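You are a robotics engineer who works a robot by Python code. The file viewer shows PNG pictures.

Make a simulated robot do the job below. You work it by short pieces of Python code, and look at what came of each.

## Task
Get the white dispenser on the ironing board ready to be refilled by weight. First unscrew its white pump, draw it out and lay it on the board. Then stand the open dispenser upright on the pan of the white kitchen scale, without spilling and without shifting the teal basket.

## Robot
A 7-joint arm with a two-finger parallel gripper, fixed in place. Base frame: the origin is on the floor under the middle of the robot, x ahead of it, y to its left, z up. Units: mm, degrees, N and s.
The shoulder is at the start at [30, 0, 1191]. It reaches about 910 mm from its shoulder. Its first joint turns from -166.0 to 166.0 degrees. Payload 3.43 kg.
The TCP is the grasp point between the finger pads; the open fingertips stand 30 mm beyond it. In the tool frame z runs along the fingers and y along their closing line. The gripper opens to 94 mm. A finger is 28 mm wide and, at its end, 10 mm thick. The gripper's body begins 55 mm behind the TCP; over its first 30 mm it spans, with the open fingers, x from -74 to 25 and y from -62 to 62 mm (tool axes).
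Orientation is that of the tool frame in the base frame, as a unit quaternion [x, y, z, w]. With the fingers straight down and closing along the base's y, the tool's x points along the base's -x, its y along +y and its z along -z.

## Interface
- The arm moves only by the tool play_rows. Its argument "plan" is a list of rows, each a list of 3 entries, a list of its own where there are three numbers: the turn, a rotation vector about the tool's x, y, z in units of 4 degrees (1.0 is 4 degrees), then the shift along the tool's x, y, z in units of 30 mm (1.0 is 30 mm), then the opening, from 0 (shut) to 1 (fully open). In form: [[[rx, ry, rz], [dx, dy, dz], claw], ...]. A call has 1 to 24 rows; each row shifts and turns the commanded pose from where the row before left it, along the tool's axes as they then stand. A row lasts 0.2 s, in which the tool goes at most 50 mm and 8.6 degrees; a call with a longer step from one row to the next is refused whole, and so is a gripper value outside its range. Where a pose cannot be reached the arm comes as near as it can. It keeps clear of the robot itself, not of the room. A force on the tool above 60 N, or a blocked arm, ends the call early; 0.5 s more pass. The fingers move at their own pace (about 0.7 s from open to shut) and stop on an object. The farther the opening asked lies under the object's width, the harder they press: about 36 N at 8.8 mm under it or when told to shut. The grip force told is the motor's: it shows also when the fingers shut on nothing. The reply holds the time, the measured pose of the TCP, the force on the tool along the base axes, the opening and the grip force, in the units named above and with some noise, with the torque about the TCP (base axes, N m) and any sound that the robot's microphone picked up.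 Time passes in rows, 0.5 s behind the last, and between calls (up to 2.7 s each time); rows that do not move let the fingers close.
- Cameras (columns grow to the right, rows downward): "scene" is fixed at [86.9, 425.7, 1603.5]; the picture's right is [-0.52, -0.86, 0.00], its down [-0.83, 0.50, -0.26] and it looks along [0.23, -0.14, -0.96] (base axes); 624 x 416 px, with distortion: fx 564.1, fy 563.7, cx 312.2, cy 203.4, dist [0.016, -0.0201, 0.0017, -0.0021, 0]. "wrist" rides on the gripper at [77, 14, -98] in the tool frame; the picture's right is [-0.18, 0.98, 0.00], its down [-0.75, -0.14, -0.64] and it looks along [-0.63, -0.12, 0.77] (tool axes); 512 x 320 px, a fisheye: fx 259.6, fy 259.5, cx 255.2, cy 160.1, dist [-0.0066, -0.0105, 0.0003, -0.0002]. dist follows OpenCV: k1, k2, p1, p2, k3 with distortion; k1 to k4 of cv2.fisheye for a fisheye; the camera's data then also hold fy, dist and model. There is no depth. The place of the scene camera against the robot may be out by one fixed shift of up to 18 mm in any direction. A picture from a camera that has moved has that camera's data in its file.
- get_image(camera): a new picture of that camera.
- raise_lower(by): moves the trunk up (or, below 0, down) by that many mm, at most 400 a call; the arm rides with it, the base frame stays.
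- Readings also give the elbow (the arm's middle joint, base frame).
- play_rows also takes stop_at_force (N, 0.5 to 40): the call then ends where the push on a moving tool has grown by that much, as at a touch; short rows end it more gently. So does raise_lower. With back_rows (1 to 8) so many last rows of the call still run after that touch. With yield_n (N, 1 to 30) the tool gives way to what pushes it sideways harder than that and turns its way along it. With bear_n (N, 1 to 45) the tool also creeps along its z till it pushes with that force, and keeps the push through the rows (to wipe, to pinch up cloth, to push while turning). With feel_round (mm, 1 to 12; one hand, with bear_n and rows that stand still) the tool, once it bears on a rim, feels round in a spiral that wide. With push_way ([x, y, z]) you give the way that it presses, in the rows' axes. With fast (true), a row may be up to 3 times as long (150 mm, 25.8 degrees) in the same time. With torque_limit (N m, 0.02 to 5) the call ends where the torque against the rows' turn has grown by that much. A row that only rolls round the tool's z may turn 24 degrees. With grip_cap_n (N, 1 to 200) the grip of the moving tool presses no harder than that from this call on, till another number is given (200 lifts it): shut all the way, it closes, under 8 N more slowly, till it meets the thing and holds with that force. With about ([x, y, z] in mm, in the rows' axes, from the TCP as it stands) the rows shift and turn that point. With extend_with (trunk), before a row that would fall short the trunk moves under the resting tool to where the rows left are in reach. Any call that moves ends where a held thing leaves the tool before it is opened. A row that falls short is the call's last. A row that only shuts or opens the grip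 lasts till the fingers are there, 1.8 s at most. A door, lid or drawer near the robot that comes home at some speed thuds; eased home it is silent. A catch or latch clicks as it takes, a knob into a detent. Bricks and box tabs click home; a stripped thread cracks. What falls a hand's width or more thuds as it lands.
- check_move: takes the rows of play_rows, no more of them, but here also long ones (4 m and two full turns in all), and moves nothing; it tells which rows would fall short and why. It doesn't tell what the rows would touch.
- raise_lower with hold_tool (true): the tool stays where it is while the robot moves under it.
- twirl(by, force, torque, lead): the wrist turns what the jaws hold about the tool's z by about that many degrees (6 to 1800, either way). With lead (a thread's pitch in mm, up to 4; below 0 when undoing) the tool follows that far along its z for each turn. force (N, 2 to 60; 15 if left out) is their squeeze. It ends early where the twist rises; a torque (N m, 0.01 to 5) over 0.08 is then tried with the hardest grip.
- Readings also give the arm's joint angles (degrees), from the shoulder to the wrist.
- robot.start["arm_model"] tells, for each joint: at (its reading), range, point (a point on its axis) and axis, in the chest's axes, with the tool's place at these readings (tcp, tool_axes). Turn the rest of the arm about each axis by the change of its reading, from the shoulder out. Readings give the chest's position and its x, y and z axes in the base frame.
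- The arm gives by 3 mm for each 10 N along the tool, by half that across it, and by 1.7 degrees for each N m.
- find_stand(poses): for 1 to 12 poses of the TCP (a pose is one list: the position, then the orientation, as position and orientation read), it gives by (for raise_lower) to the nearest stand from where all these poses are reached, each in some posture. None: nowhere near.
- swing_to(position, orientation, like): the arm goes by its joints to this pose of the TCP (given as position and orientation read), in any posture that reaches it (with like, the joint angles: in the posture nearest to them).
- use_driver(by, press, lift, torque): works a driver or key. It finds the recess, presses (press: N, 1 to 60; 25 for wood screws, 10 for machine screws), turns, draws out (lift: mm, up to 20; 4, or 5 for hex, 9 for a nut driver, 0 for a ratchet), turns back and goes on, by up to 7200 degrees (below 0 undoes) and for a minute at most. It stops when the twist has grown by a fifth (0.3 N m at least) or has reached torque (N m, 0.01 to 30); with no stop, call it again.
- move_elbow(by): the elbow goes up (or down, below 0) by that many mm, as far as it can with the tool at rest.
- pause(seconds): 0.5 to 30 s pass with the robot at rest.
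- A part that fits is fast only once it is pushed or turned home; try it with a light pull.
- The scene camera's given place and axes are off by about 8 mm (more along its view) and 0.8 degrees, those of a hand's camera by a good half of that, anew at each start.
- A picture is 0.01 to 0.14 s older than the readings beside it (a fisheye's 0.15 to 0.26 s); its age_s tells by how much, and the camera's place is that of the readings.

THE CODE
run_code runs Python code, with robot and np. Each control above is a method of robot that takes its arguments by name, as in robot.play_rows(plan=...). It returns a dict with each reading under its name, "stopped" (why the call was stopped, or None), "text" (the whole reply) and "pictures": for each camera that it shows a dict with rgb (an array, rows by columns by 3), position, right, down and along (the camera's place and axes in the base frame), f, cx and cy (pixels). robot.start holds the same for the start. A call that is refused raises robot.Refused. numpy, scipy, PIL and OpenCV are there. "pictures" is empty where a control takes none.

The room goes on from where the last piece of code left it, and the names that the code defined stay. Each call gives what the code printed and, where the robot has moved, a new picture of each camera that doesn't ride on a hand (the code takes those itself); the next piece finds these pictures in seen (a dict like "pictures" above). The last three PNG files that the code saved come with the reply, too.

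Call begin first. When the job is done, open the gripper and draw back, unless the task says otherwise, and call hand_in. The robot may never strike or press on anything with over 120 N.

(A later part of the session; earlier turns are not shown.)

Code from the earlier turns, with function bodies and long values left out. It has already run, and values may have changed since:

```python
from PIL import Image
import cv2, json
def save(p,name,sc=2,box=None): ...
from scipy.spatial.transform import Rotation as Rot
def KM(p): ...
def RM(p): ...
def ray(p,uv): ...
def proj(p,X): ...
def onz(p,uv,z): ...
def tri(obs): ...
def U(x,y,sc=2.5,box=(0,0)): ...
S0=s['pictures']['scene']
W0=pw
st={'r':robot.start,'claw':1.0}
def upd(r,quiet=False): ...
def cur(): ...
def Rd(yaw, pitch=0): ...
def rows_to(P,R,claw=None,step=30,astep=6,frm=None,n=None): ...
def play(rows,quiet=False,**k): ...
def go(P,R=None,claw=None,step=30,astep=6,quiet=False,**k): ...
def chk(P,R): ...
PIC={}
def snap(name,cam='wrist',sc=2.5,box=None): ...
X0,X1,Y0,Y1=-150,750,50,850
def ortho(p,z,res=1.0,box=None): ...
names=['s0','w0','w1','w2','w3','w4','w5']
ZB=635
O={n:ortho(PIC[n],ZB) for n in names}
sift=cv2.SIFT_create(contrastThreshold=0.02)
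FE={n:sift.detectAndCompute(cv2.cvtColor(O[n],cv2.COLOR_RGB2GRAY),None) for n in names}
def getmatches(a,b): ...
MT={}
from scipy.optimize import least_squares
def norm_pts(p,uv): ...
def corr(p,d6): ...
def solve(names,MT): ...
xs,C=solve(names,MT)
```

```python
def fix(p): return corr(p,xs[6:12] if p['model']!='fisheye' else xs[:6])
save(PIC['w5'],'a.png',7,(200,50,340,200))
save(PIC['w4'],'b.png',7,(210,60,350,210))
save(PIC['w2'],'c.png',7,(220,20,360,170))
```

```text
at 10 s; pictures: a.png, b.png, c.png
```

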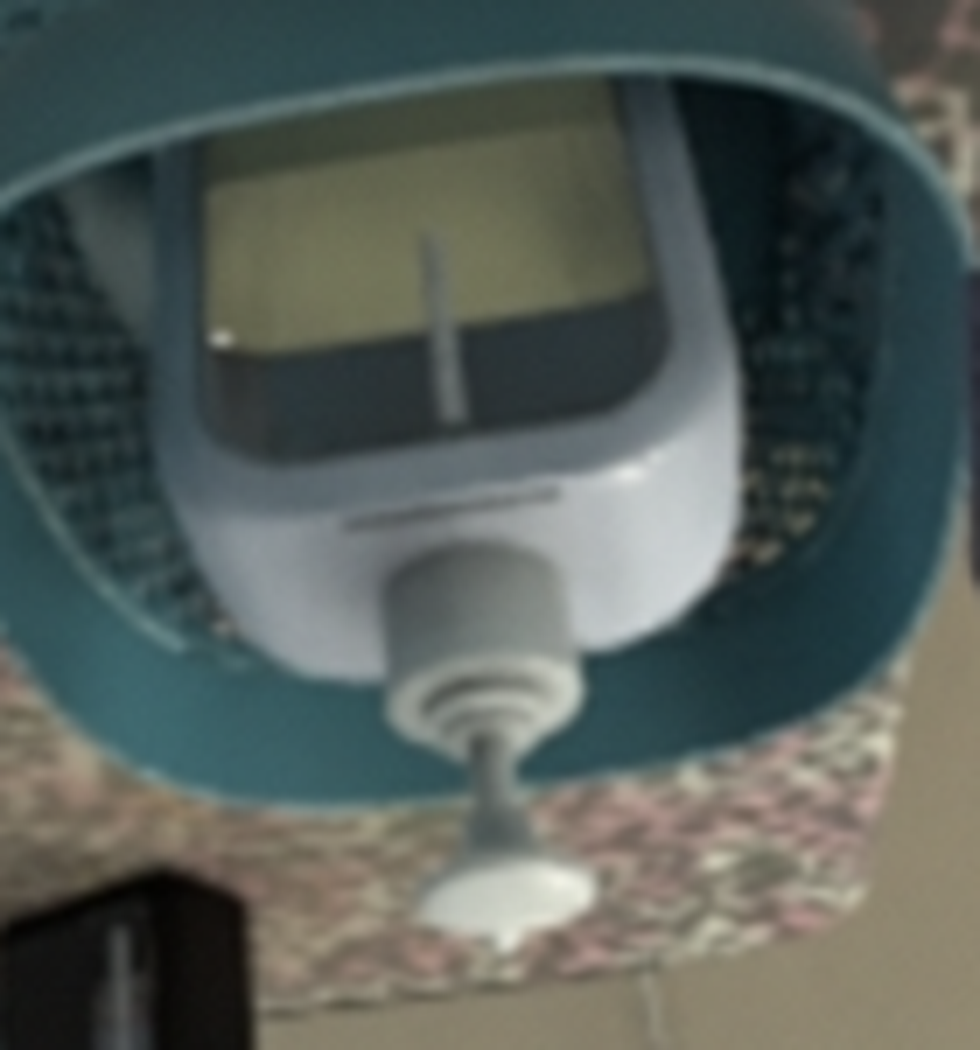

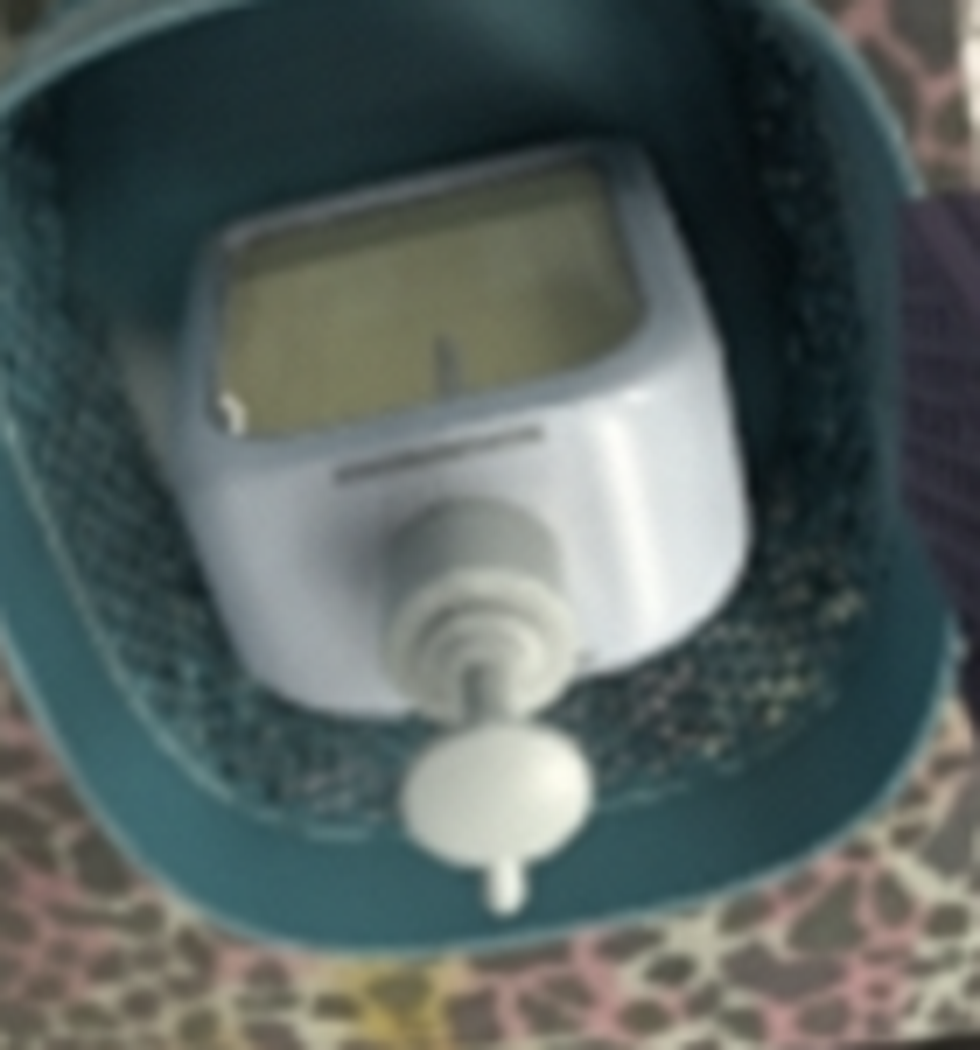

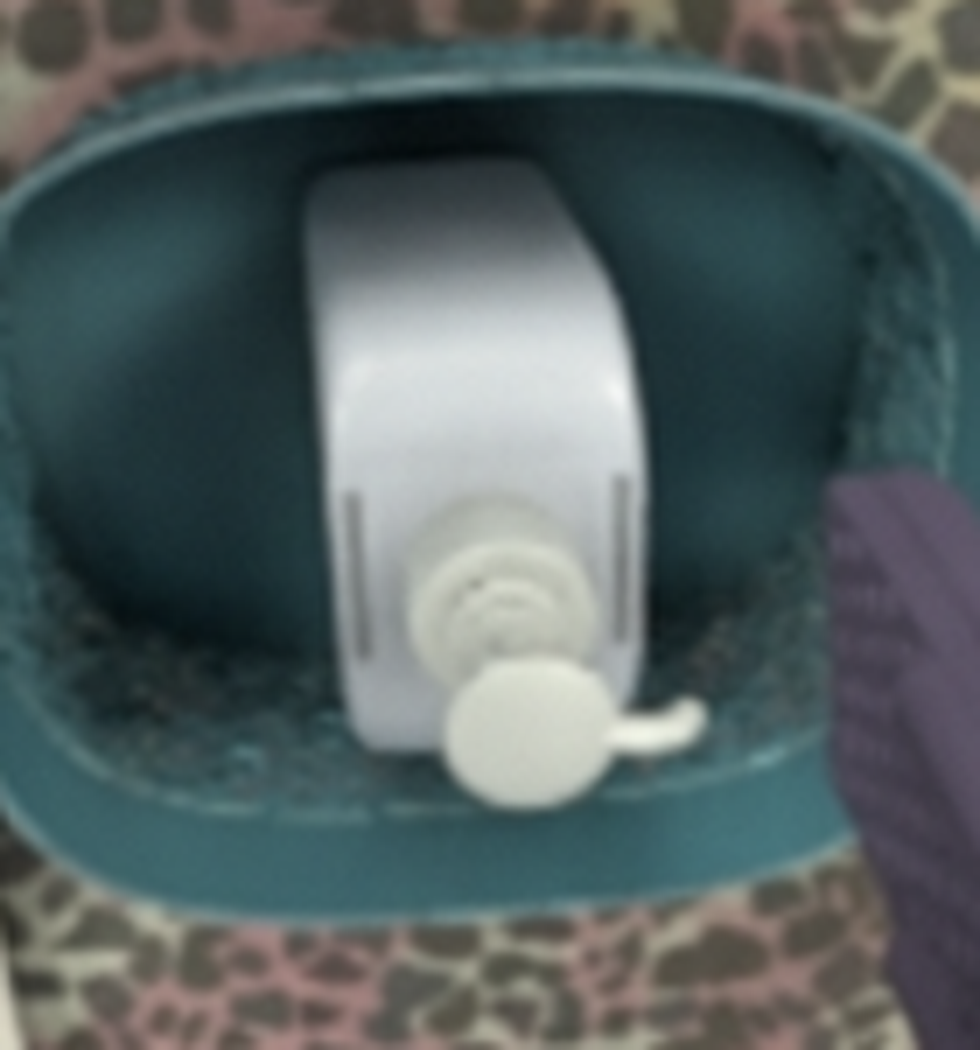

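```python
A=lambda x,y:(C['w5'],U(x,y,7,(200,50)))
B=lambda x,y:(C['w4'],U(x,y,7,(210,60)))
D=lambda x,y:(C['w2'],U(x,y,7,(220,20)))
print('head',tri([A(507,897),B(497,793),D(530,733),(C['s0'],U(648,868))]))
print('collar top c',tri([A(487,700),B(481,645),D(503,620)]))
print('slot1 a',tri([A(343,527),B(335,477),D(365,660)]))
print('slot1 b',tri([A(562,493),B(543,432),D(352,490)]))
print('spout',tri([B(507,890),D(692,712),(C['s0'],U(632,917))]))
print('tube in liquid',tri([A(430,232),B(442,338)]))
ct=tri([A(487,700),B(481,645),D(503,620)])[0]
for f,l,r in ((A,(386,707),(586,688)),(B,(385,655),(578,635)),(D,(409,622),(597,615))):
    a=onz(*f(*l),ct[2]);b=onz(*f(*r),ct[2]);print('collar dia',np.linalg.norm(a-b),(a+b)/2)
hd=tri([A(507,897),B(497,793),D(530,733)])[0]
for f,l,r in ((A,(418,908),(597,888)),(B,(402,803),(592,785)),(D,(443,737),(617,730))):
    a=onz(*f(*l),hd[2]);b=onz(*f(*r),hd[2]);print('head dia',np.linalg.norm(a-b),(a+b)/2)
```

```text
head (array([134.1, 473.6, 805.5]), [0.1, 0.6, 0.7, 0.7])
collar top c (array([133.5, 473.7, 771.2]), [0.4, 0.3, 0.2])
slot1 a (array([162.2, 469.8, 750. ]), [0.3, 0.3, 0.1])
slot1 b (array([138. , 445.9, 750. ]), [0.1, 0.1, 0.1])
spout (array([117. , 495.1, 798.1]), [0.0, 0.1, 0.1])
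tube in liquid (array([134.6, 473.5, 671.5]), [0.2, 0.2])
collar dia 31.929007159327092 [133.8 473.8 771.2]
collar dia 30.36152485813334 [133.7 473.3 771.2]
collar dia 31.478238208278555 [132.9 473.5 771.2]
head dia 27.22780824303965 [133.5 474.5 805.3]
head dia 27.140635621610578 [133.6 473.4 805.3]
head dia 26.522888801775967 [133.9 474.5 805.3]
at 10 s; pictures: none, as the robot has not moved
```

```python
AX=np.array([133.7,473.7])
go([215,390,900],Rd(128))
go([*AX,890],Rd(128),claw=0.33)
upd(robot.pause(seconds=1.0))
snap('w6')
go([*AX,890],Rd(128),claw=0.0)
upd(robot.pause(seconds=1.0))
snap('w7')
```

```text
t 11.8 pos [215.5, 392.1, 899.0] F [-0.2, 0.4, 0.0] T [-0.01, 0.01, -0.01] w 94.1 gf 0.0 stop None J [-41.9, 51.3, 27.7, 115.0, -53.3, 26.7, -17.7]
   > joints allow a turn about the tool's z of: [290.0, -170.0]
t 13.0 pos [131.1, 475.3, 889.8] F [0.6, -0.6, 0.5] T [0.0, -0.02, 0.0] w 30.7 gf 0.1 stop None J [-55.2, 57.3, 30.3, 102.9, -48.8, 34.2, -11.7]
   > joints allow a turn about the tool's z of: [270.0, -170.0]
t 14.0 pos [130.9, 475.3, 889.9] F [0.4, 0.0, -0.8] T [-0.01, -0.01, 0.01] w 30.7 gf 0.0 stop None J [-55.2, 57.2, 30.3, 103.0, -48.8, 34.0, -11.6]
   > mean force: [0.24, 0.02, -0.27]
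t 14.8 pos [133.4, 473.0, 891.3] F [-0.7, 0.0, 0.8] T [-0.02, 0.0, 0.0] w 0.1 gf 27.5 stop None J [-55.1, 57.0, 30.0, 103.1, -48.9, 34.2, -11.7]
   > joints allow a turn about the tool's z of: [270.0, -170.0]
t 15.8 pos [133.4, 473.0, 891.3] F [0.2, 0.5, -0.2] T [0.03, -0.02, -0.01] w 0.1 gf 27.9 stop None J [-55.1, 57.0, 30.0, 103.1, -48.9, 34.2, -11.7]
   > mean force: [0.17, -0.11, -0.14]
at 16 s; pictures: scene, w6.png, w7.png
```

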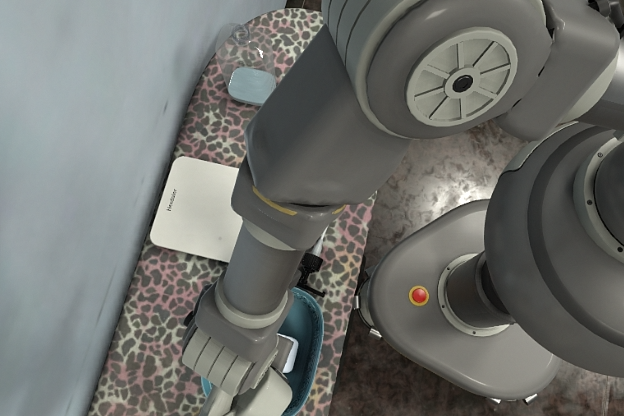

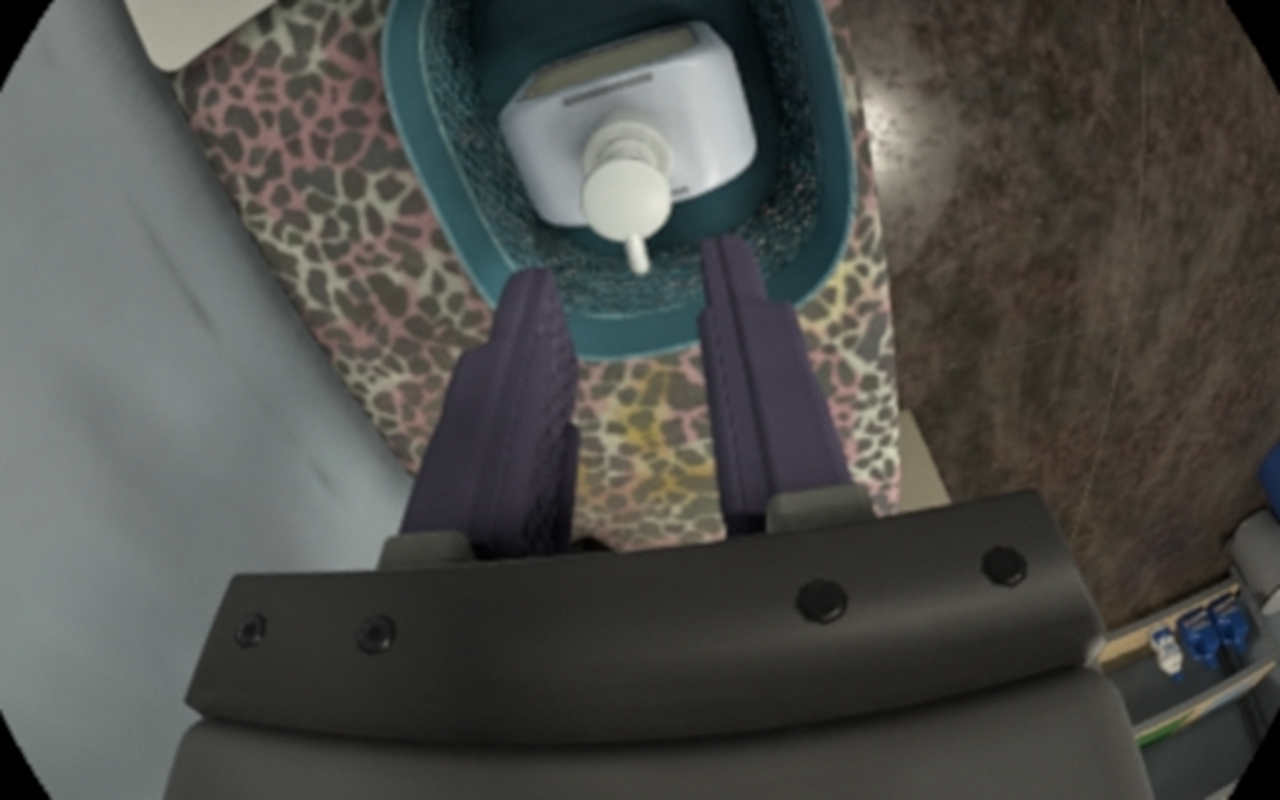

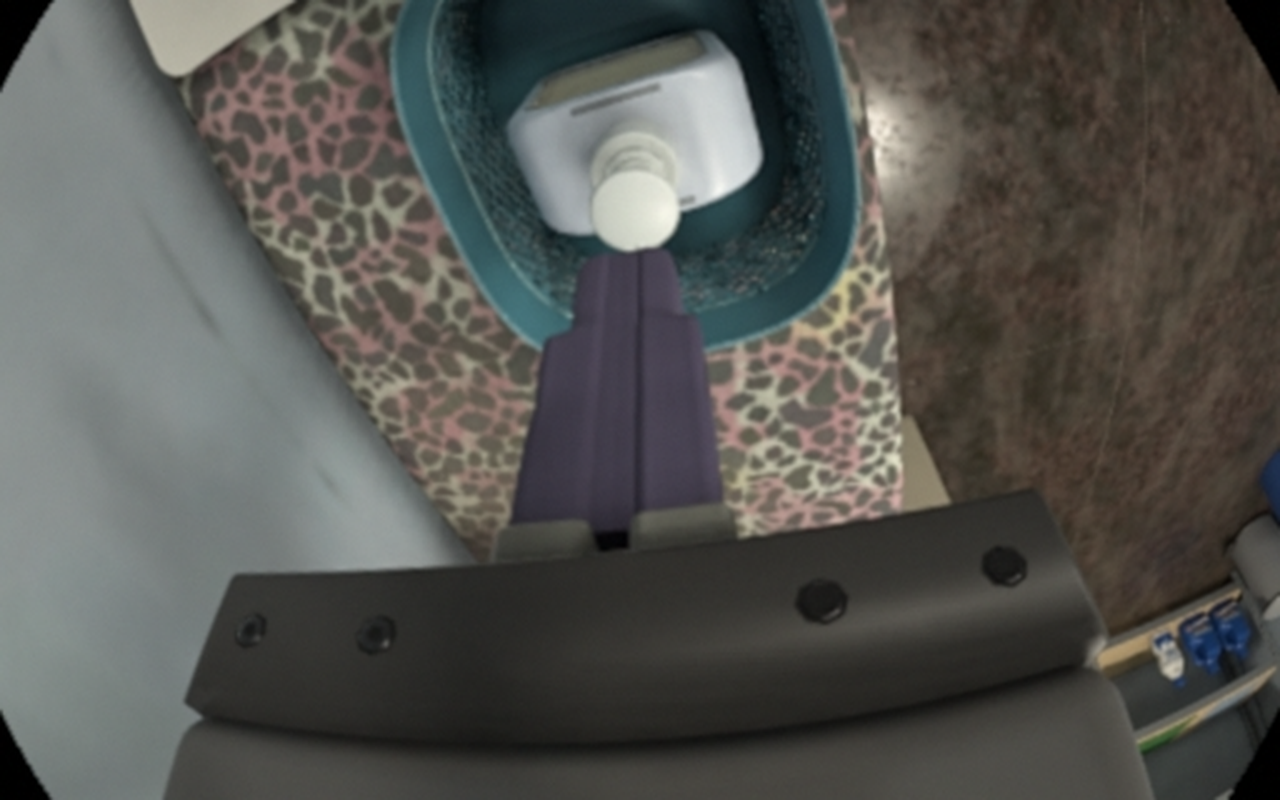

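```python
p=fix(PIC['w7']);P,R=cur()
def tool_pt(px,y):
    o,d=ray(p,U(*px));o=R.inv().apply(o-P);d=R.inv().apply(d);return o+d*(y-o[1])/d[1]
for px,y in (((418,293),-47),((456,383),-47),((437,447),-47),((408,567),-47),((848,222),47),((847,320),47),((868,385),47),((910,510),47),((550,268),-15.4),((578,365),-15.4)):
    print(px,tool_pt(px,y))
print('cam in tool',R.inv().apply(p['position']-P))
print('head',onz(fix(PIC['w7']),U(636,209),805.4),onz(fix(PIC['w6']),U(627,199),805.4))
print('spout',onz(fix(PIC['w6']),U(640,266),799))
def draw(p,curves,name,sc=2.5,box=None):
    from PIL import ImageDraw
    im=Image.fromarray(np.asarray(p['rgb']).astype(np.uint8))
    if box: im=im.crop(box)
    im=im.resize((int(im.width*sc),int(im.height*sc)),Image.LANCZOS);d=ImageDraw.Draw(im)
    for c,col in curves:
        uv=(proj(p,c)-(np.array(box[:2]) if box else 0)+.5)*sc-.5
        for u in uv: d.ellipse([u[0]-1.5,u[1]-1.5,u[0]+1.5,u[1]+1.5],fill=col)
    im.save(name)
rim4=[(490,270),(520,185),(600,145),(700,123),(790,135),(845,200),(868,380),(820,452),(720,483),(640,488),(570,455),(520,370)]
for z in (745,):
    c=np.array([onz(C['w4'],U(*u),z) for u in rim4]);print(c)
cv=[(np.array([onz(C['w4'],U(*u),z) for u in rim4]),col) for z,col in ((730,'red'),(745,'yellow'),(760,'magenta'))]
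draw(C['w2'],cv,'a.png');draw(C['w5'],cv,'b.png')
```

```text
(418, 293) [ 15.3 -47.   25.4]
(456, 383) [-10.5 -47.   25. ]
(437, 447) [-11.5 -47.    3.6]
(408, 567) [-13.9 -47.  -27.2]
(848, 222) [15.4 47.  24.8]
(847, 320) [-10.5  47.   26.8]
(868, 385) [-15.   47.    8.3]
(910, 510) [-18.6  47.  -23.8]
(550, 268) [ 16.1 -15.4  22.7]
(578, 365) [ -8.6 -15.4  21.8]
cam in tool [ 74.4  14.6 -95.5]
head [134.2 473.2 805.4] [134.  473.1 805.4]
spout [118.6 494.6 799. ]
[[233.1 482.2 745. ]
 [237.6 439.3 745. ]
 [216.7 408.7 745. ]
 [187.5 381.4 745. ]
 [154.5 366.5 745. ]
 [117.9 376.8 745. ]
 [ 44.8 445.8 745. ]
 [ 34.1 498.  745. ]
 [ 69.4 545.4 745. ]
 [106.9 571.2 745. ]
 [152.8 567.1 745. ]
 [199.1 526.8 745. ]]
at 16 s; pictures: a.png, b.png
```

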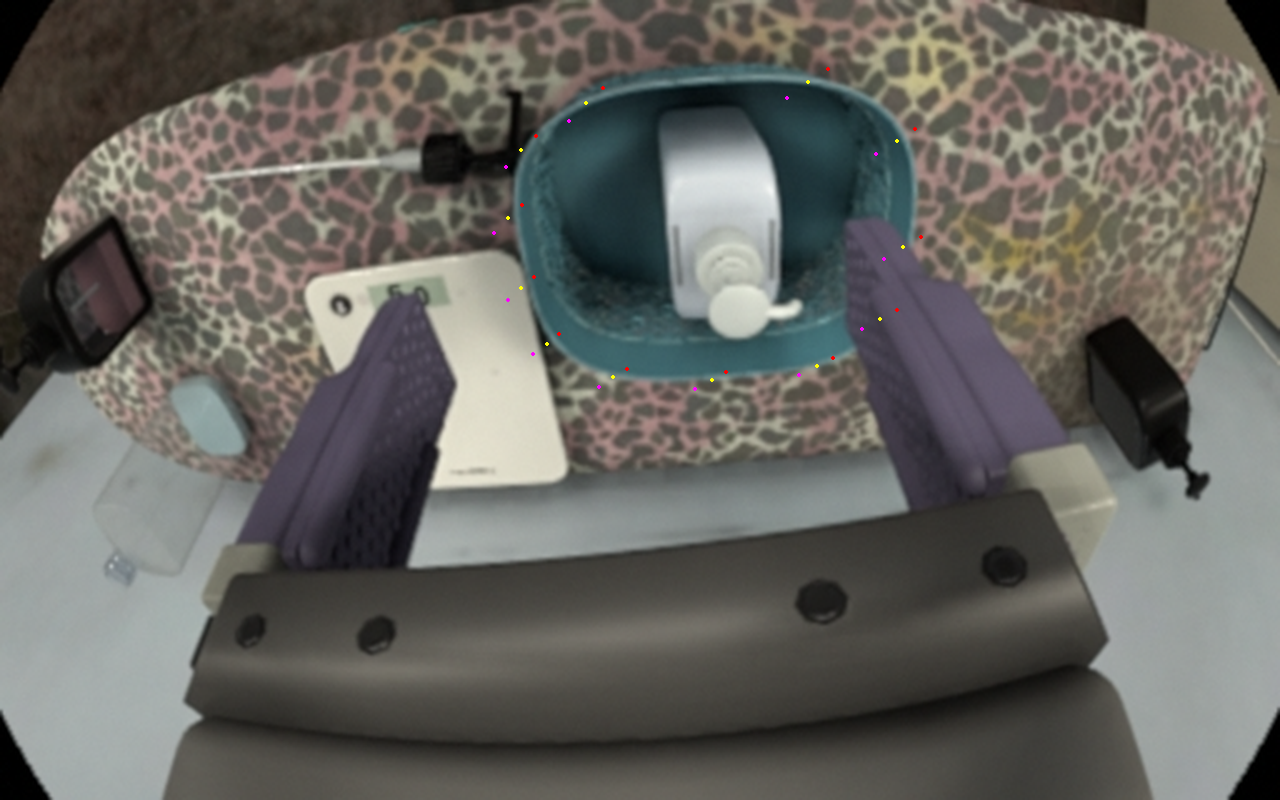

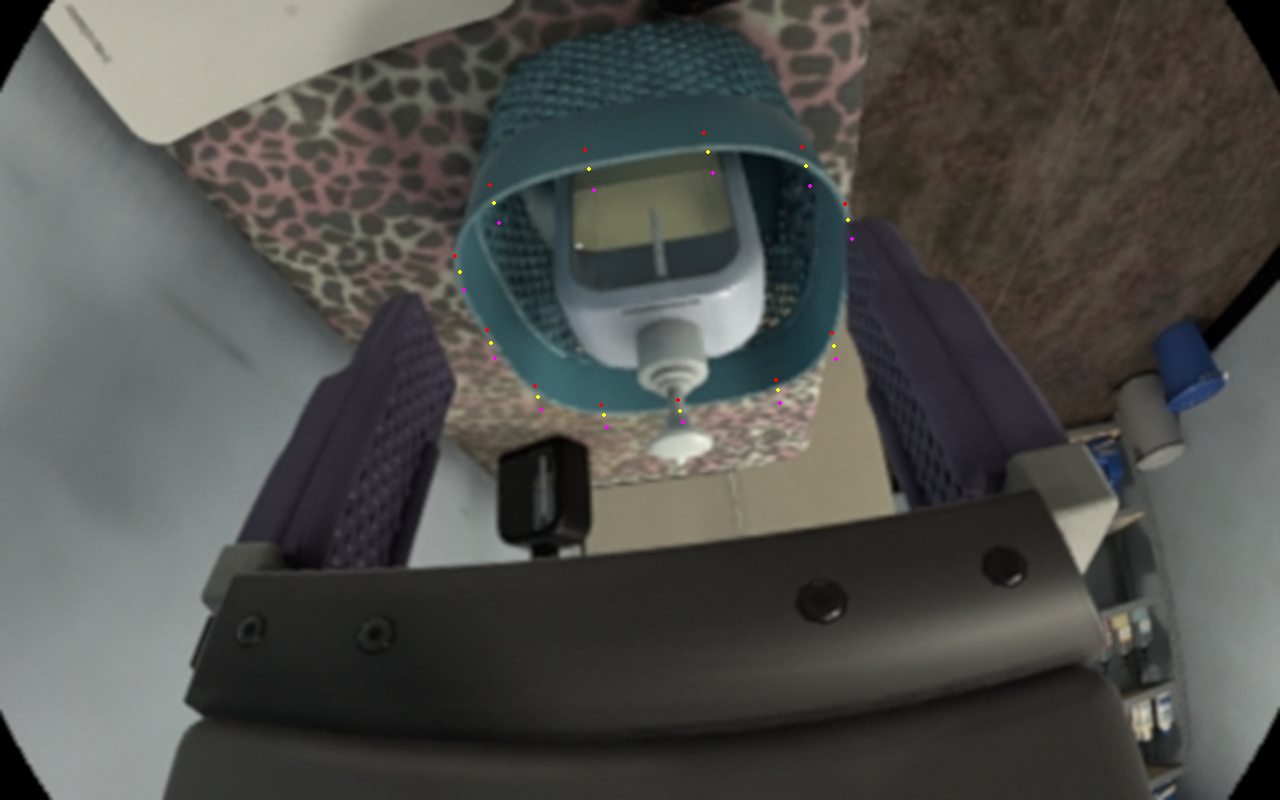

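```python
def goto(P,R,claw=None,tol=0.6,**k):
    r=go(P,R,claw,quiet=True,**k)
    for i in range(2):
        if r['stopped']: break
        p,rr=cur()
        if np.linalg.norm(p-P)<tol and np.degrees((rr.inv()*R).magnitude())<0.3: break
        r=go(P,R,claw,quiet=True,**k)
    return upd(r)
def yaw():
    x=cur()[1].apply([-1,0,0]);return np.degrees(np.arctan2(x[1],x[0]))
go([*AX,870],Rd(36),claw=1.0,astep=8)
goto([*AX,870],Rd(36));snap('w8')
go([*AX,870],Rd(-54),astep=8)
goto([*AX,870],Rd(-54));snap('w9')
print(st['r']['elbow'])
```

```text
t 18.8 pos [135.8, 473.2, 869.6] F [-0.4, 0.5, -0.1] T [0.03, 0.0, 0.02] w 94.1 gf 0.0 stop None J [-69.9, 55.4, 9.8, 102.3, -20.0, 23.7, 57.6]
   > joints allow a turn about the tool's z of: [180.0, -270.0]
t 20.1 pos [134.0, 473.7, 869.3] F [0.4, -0.2, 0.3] T [0.01, -0.02, 0.0] w 94.1 gf 0.1 stop None J [-69.8, 55.6, 10.0, 101.9, -19.5, 24.4, 57.7]
   > joints allow a turn about the tool's z of: [180.0, -270.0]
t 23.1 pos [134.3, 473.2, 870.1] F [-0.3, 0.0, -0.3] T [-0.02, -0.03, 0.02] w 94.1 gf 0.0 stop None J [-83.8, 55.1, -7.8, 102.3, 15.7, 23.5, 118.7]
   > joints allow a turn about the tool's z of: [90.0, -360.0]
t 24.9 pos [136.1, 473.6, 870.4] F [-0.1, -0.8, -0.9] T [-0.01, -0.04, 0.01] w 94.1 gf 0.0 stop None J [-83.2, 54.9, -7.4, 102.7, 16.0, 23.1, 118.4]
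   > joints allow a turn about the tool's z of: [90.0, -360.0]
[72.7, 316.9, 1368.5]
at 25 s; pictures: scene, w8.png, w9.png
```

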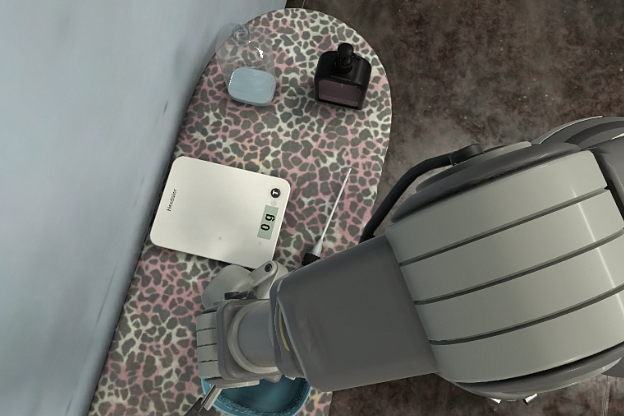

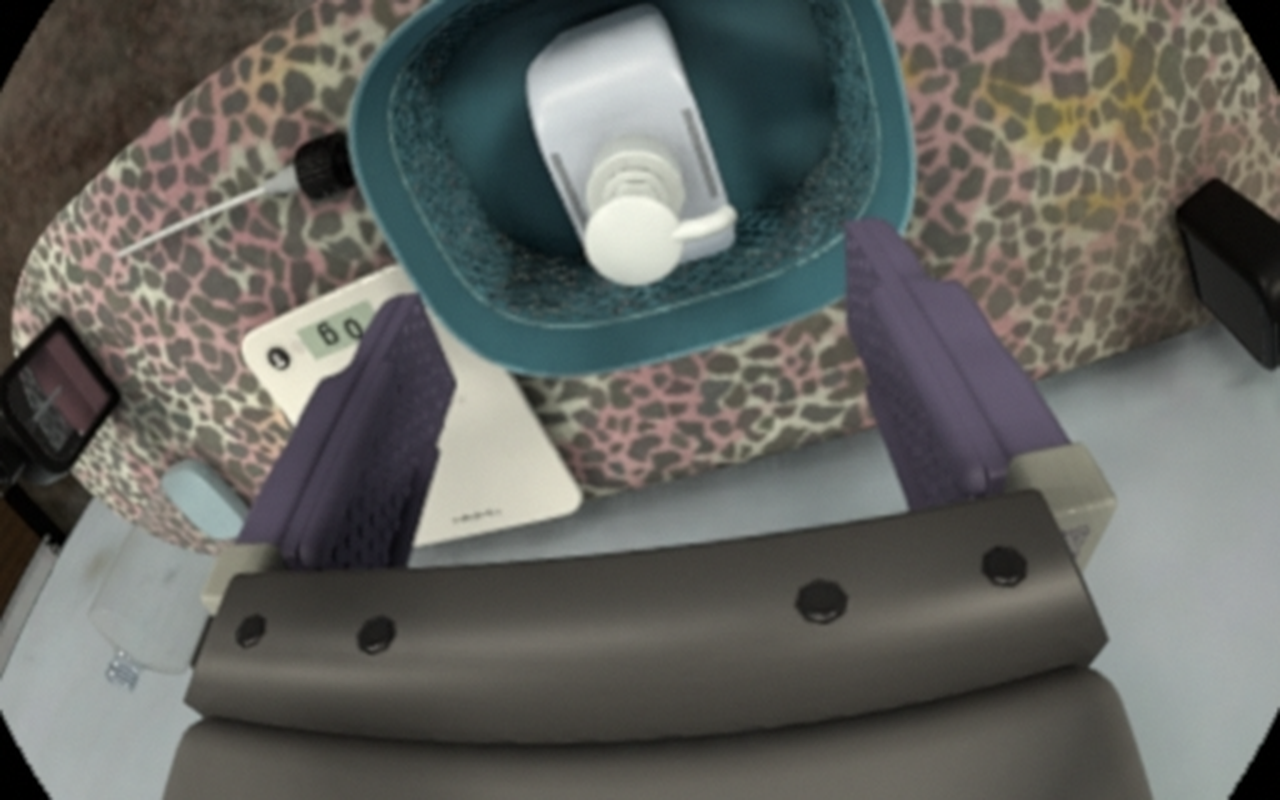

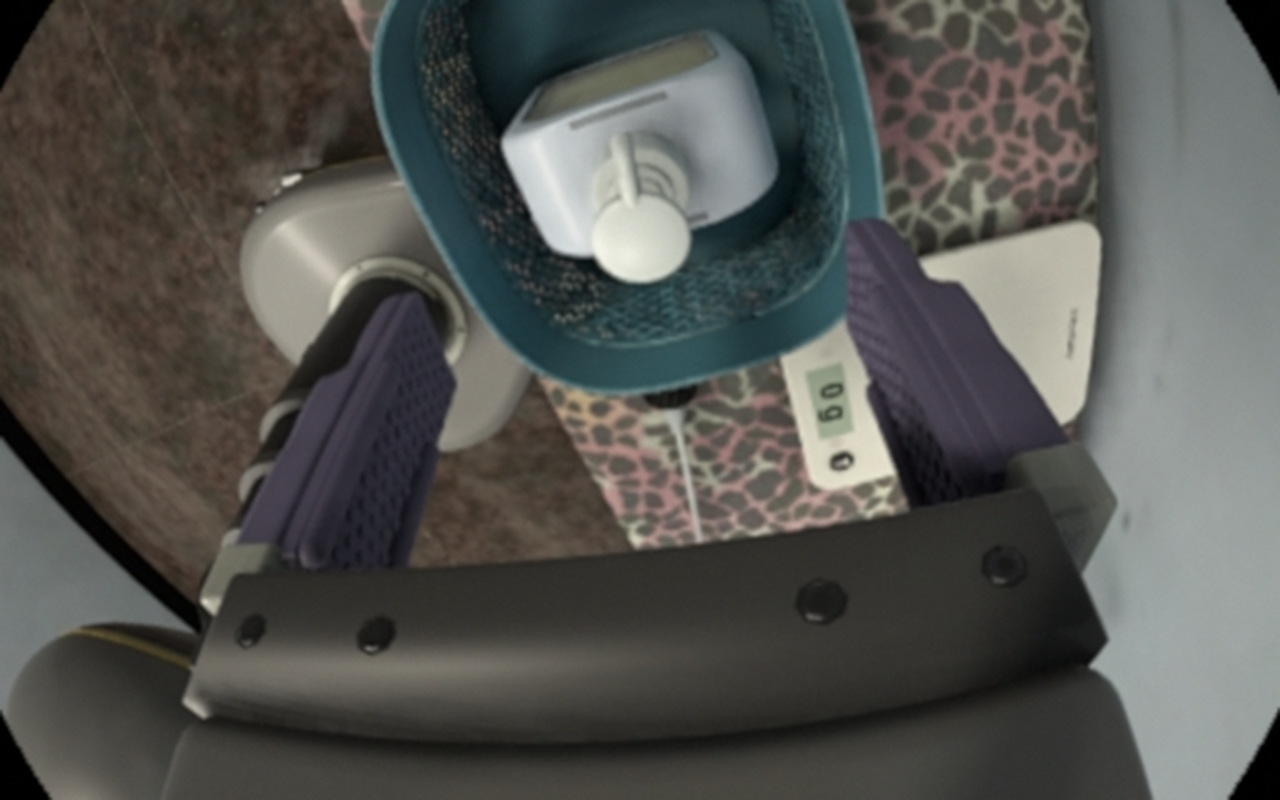

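```python
print(onz(fix(PIC['w8']),U(634,240),805.4),onz(fix(PIC['w9']),U(641,238),805.4))
r=go([*AX,800],Rd(-54),step=15,stop_at_force=6)
r=go([*AX,785],Rd(-54),claw=0.6,step=8,stop_at_force=4)
print(Rd(-54).as_quat().round(3).tolist(),r['orientation'])
snap('w10')
```

```text
[133.2 473.  805.4] [137.1 475.8 805.4]
t 28.1 pos [133.1, 472.7, 799.6] F [0.2, 0.1, -0.1] T [-0.02, -0.03, -0.01] w 94.1 gf 0.1 stop None J [-82.7, 64.6, -6.2, 97.8, 17.3, 18.4, 117.8]
   > joints allow a turn about the tool's z of: [90.0, -360.0]
t 29.4 pos [133.5, 473.8, 785.8] F [-0.7, -0.2, 0.4] T [0.02, 0.0, 0.03] w 56.2 gf 0.1 stop None J [-81.9, 66.7, -5.5, 96.2, 17.4, 17.7, 117.0]
   > joints allow a turn about the tool's z of: [90.0, -360.0]
[0.454, 0.891, 0.0, 0.0] [0.453, 0.892, 0.001, -0.002]
at 29 s; pictures: scene, w10.png
```

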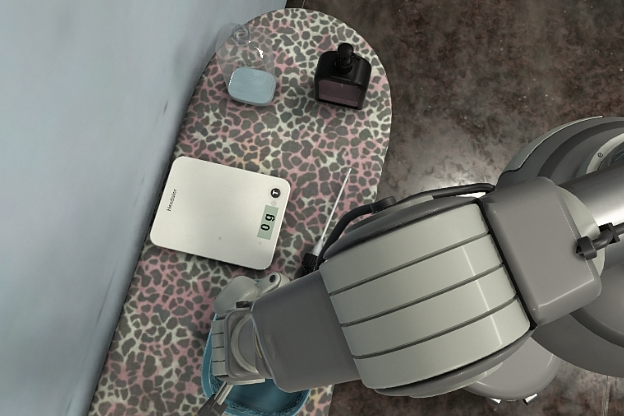

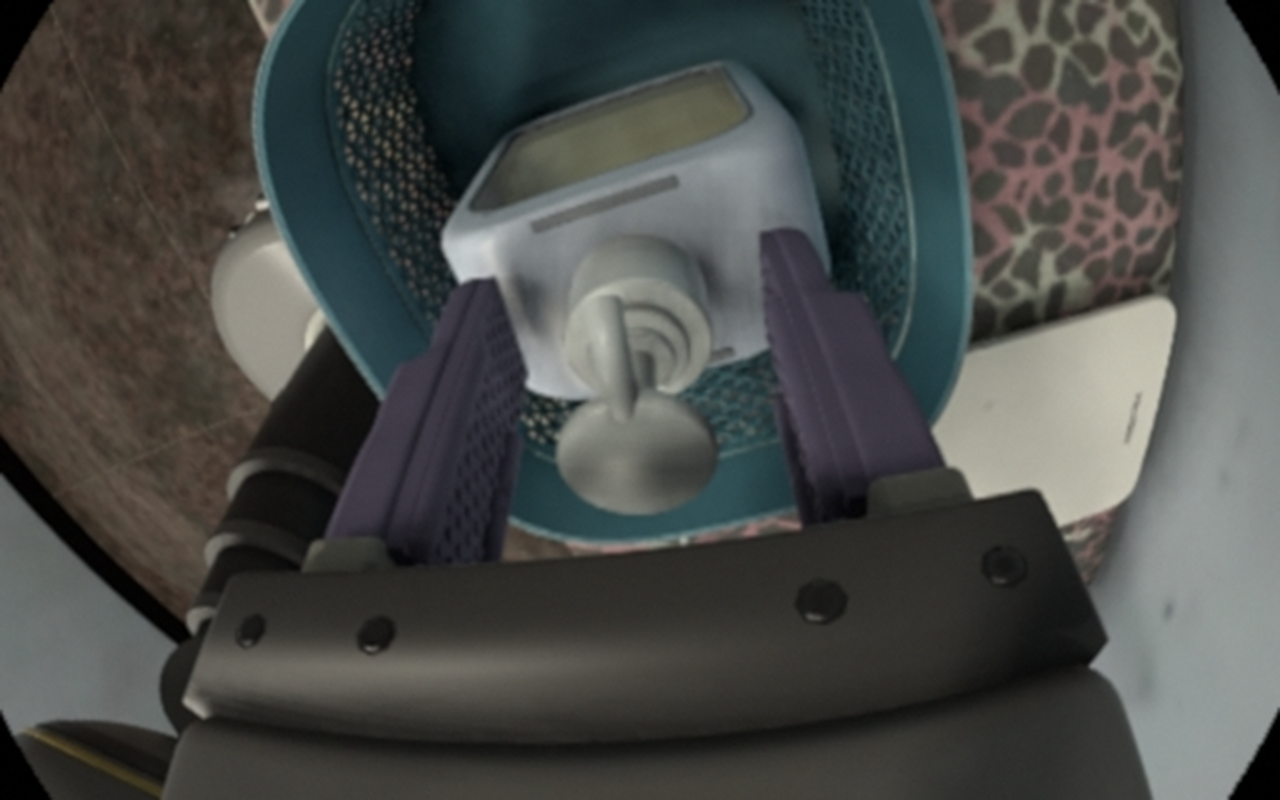

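```python
def circ(c,r,n=40): 
    t=np.linspace(0,2*np.pi,n,endpoint=False);return np.c_[c[0]+r*np.cos(t),c[1]+r*np.sin(t),np.full(n,c[2])]
p=fix(PIC['w10']);P,R=cur()
for px,z in (((637,452),805.4),((639,338),771.2)):
    X=onz(p,U(*px),z);print(X,R.inv().apply(X-P))
a=onz(p,U(558,460),805.4);b=onz(p,U(717,445),805.4);print(np.linalg.norm(a-b))
a=onz(p,U(567,345),771.2);b=onz(p,U(711,330),771.2);print(np.linalg.norm(a-b))
draw(p,[(circ([P[0],P[1],771.2],15.6),'red'),(circ([P[0],P[1],750],15.6),'blue'),(circ([P[0],P[1],805.4],13.5),'red')],'a.png',5,(170,60,350,230))
```

```text
[135.6 475.7 805.4] [  0.3   2.8 -19.6]
[136.1 475.2 771.2] [-0.5  2.9 14.6]
26.48715766524066
29.941073496026657
at 29 s; pictures: a.png
```

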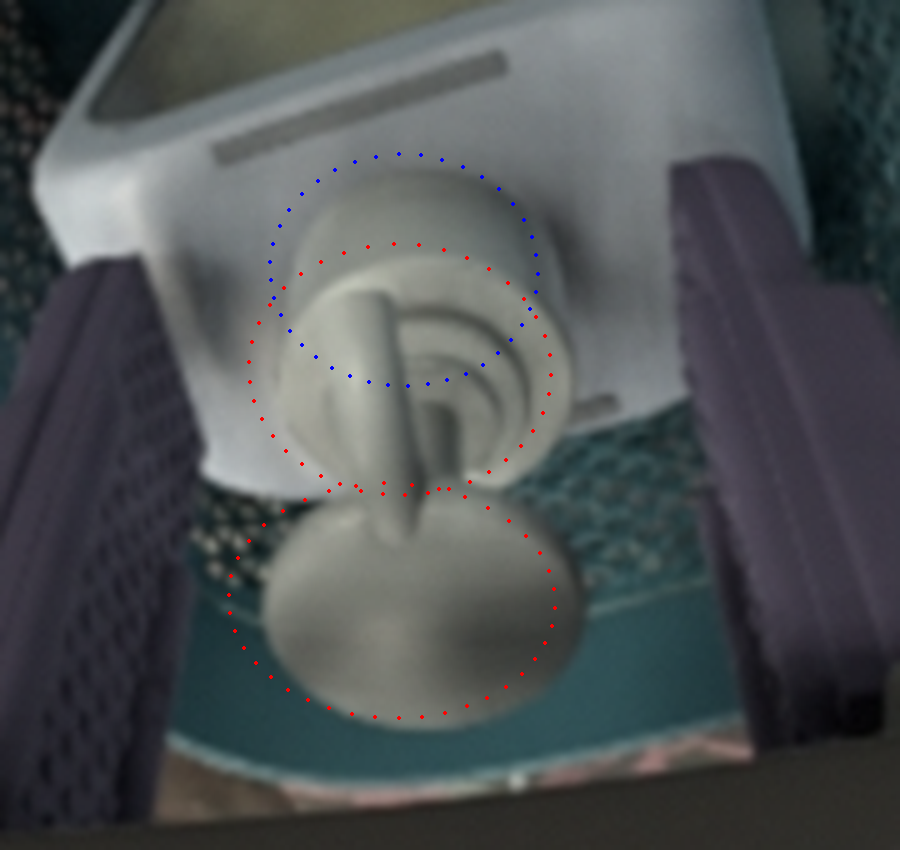

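```python
def rel(d=(0,0,0),rot=(0,0,0),claw=None,n=1):
    if claw is None: claw=st['claw']
    return [[[float(x)/4/n for x in rot],[float(x)/30/n for x in d],float(claw)] for i in range(n)]
play(rel((0,2.8,2.0),n=2)+rel(claw=0.42,n=2))
snap('w11',sc=2)
play(rel(claw=0.0)+rel(claw=0.0,n=2),grip_cap_n=25)
snap('w12',sc=2)
```

```text
t 30.6 pos [135.0, 474.5, 784.4] F [0.3, 0.3, 0.9] T [0.04, 0.0, -0.03] w 39.0 gf 0.1 stop None J [-81.8, 67.1, -5.6, 95.7, 17.4, 17.9, 117.0]
   > mean force: [0.29, -0.07, 0.31]
   > joints allow a turn about the tool's z of: [90.0, -360.0]
t 32.0 pos [135.6, 475.3, 785.6] F [0.0, -0.8, 1.7] T [0.03, -0.03, -0.02] w 30.4 gf 20.9 stop None J [-81.9, 67.1, -5.7, 95.6, 17.4, 18.1, 117.0]
   > mean force: [-0.28, -0.13, 0.86]
   > joints allow a turn about the tool's z of: [90.0, -360.0]
at 32 s; pictures: scene, w11.png, w12.png
```

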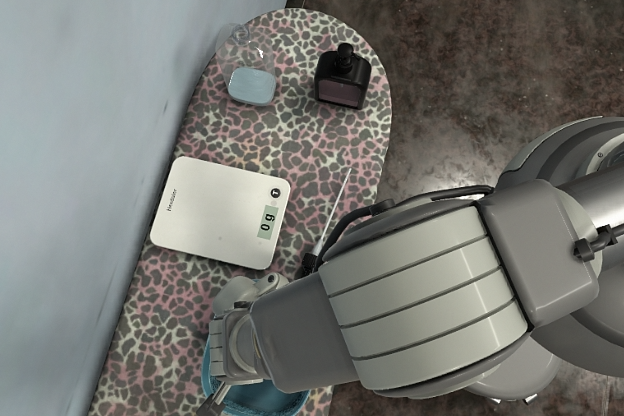

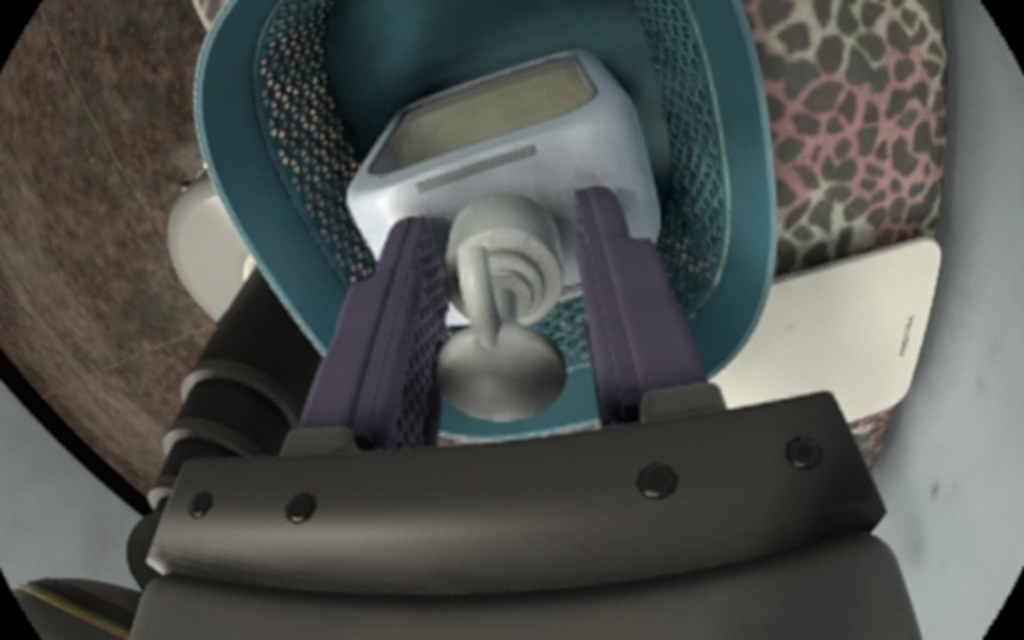

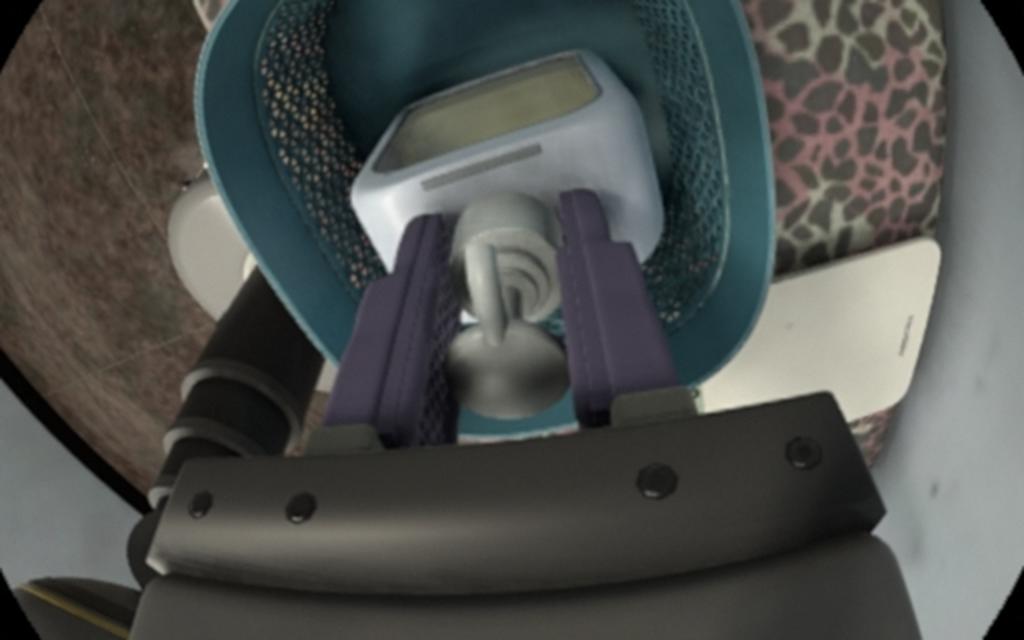

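```python
play(rel(rot=(0,0,-24),n=8),torque_limit=0.6)
print(yaw())
snap('w13',sc=2)
```

```text
t 34.1 pos [135.7, 475.6, 785.6] F [0.3, -0.3, 0.7] T [0.03, 0.0, -0.03] w 30.4 gf 21.6 stop None J [-79.3, 67.0, -2.3, 95.5, 7.3, 17.6, 101.3]
   > joints allow a turn about the tool's z of: [120.0, -330.0]
-29.796403002681892
at 34 s; pictures: scene, w13.png
```

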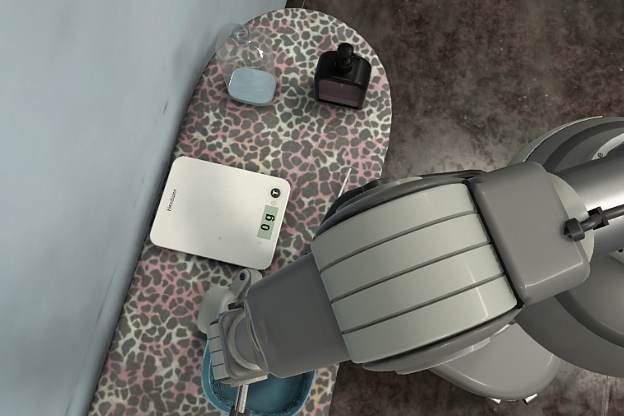

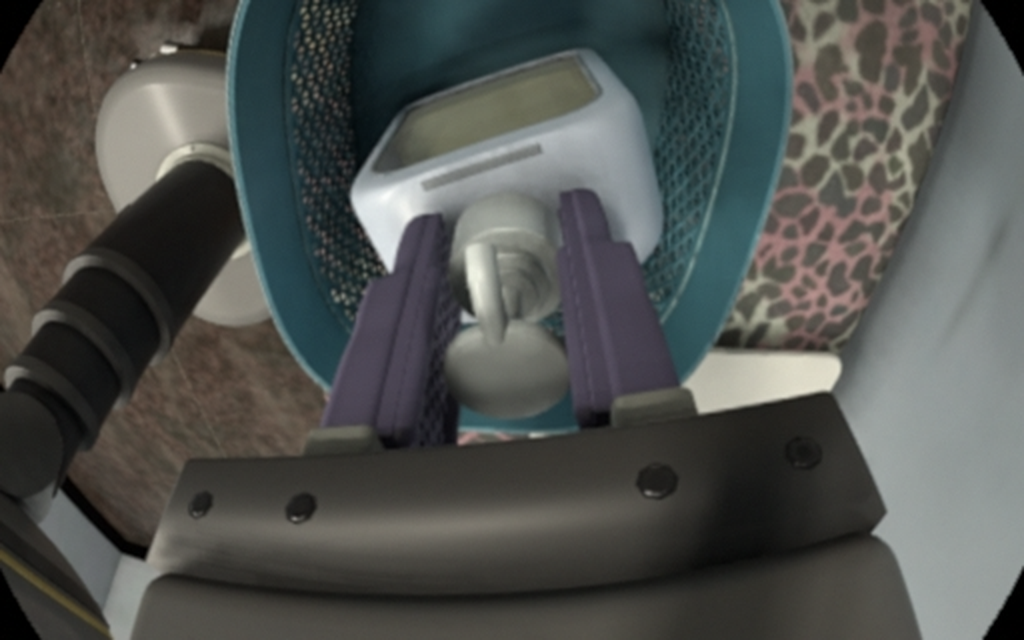

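```python
play(rel(n=3),grip_cap_n=200)
play(rel(n=8),bear_n=15)
snap('w14',sc=2)
play(rel(rot=(0,0,-15),n=8),bear_n=15,torque_limit=0.8)
print(yaw())
snap('w15',sc=2)
```

```text
t 34.8 pos [135.7, 475.6, 785.6] F [0.1, -0.7, 0.3] T [0.02, -0.02, 0.0] w 30.2 gf 35.2 stop None J [-79.3, 67.0, -2.3, 95.5, 7.3, 17.7, 101.2]
   > mean force: [-0.09, 0.03, 0.71]
   > joints allow a turn about the tool's z of: [120.0, -330.0]
t 36.6 pos [135.3, 476.3, 784.2] F [-0.5, -1.9, 14.3] T [-0.09, 0.06, -0.01] w 30.2 gf 35.3 stop None J [-79.2, 67.1, -2.3, 95.2, 7.4, 17.9, 101.1]
   > mean force: [-0.03, -1.39, 12.38]
   > joints allow a turn about the tool's z of: [120.0, -330.0]
t 38.7 pos [134.9, 476.5, 784.2] F [-1.3, 1.5, 15.1] T [-0.15, 0.06, -0.22] w 30.2 gf 35.2 stop None J [-77.5, 67.1, -0.1, 95.2, 1.4, 17.7, 91.6]
   > joints allow a turn about the tool's z of: [130.0, -320.0]
-15.401447734696896
at 39 s; pictures: scene, w14.png, w15.png
```

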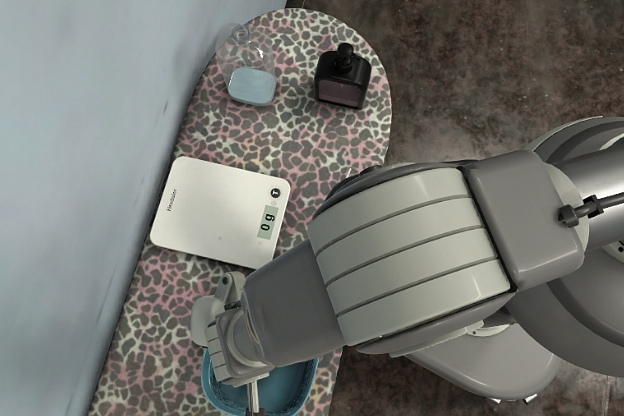

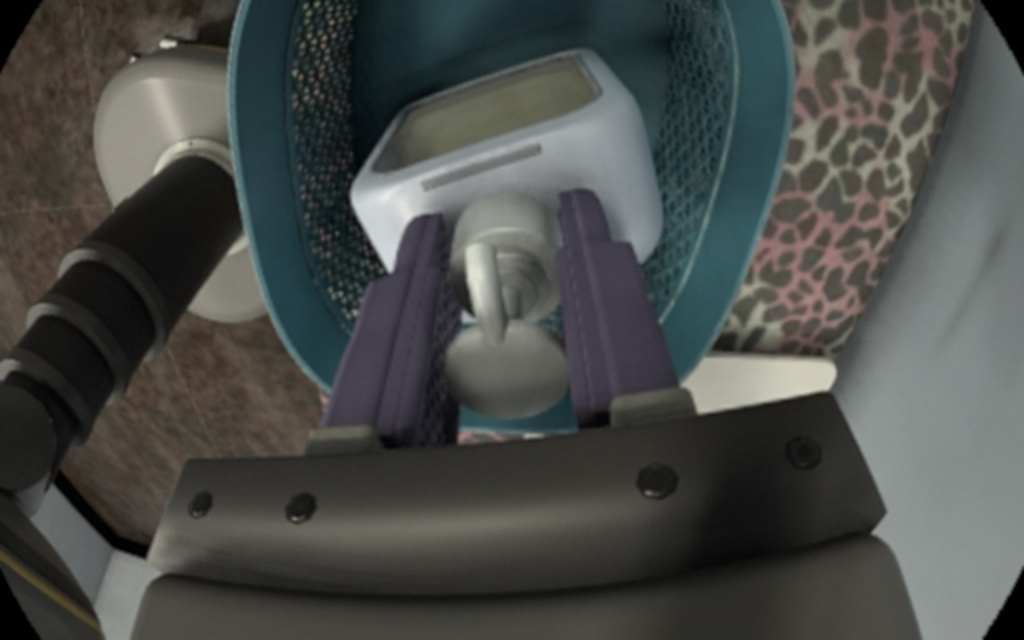

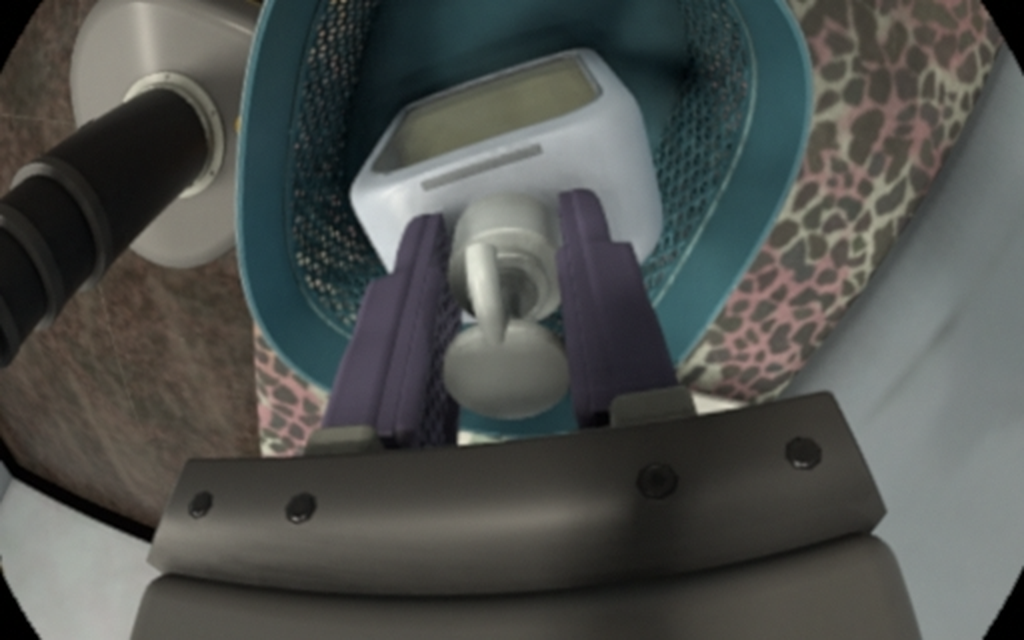

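```python
play(rel(n=6),bear_n=26)
play(rel(rot=(0,0,-12),n=8),bear_n=26,torque_limit=0.9)
print(yaw())
snap('w16',sc=2)
```

```text
t 40.1 pos [135.1, 476.6, 784.1] F [-1.1, -0.6, 26.5] T [-0.16, 0.09, -0.08] w 30.2 gf 35.1 stop None J [-77.5, 67.2, -0.1, 95.0, 1.2, 17.8, 91.3]
   > mean force: [-1.21, -1.15, 23.78]
   > joints allow a turn about the tool's z of: [130.0, -320.0]
t 42.2 pos [135.3, 476.7, 784.2] F [-0.2, -0.5, 26.2] T [-0.17, 0.05, -0.26] w 30.2 gf 35.2 stop None J [-76.3, 67.2, 1.5, 95.0, -3.7, 17.9, 83.8]
   > joints allow a turn about the tool's z of: [140.0, -300.0]
-3.4364977320564294
at 42 s; pictures: scene, w16.png
```

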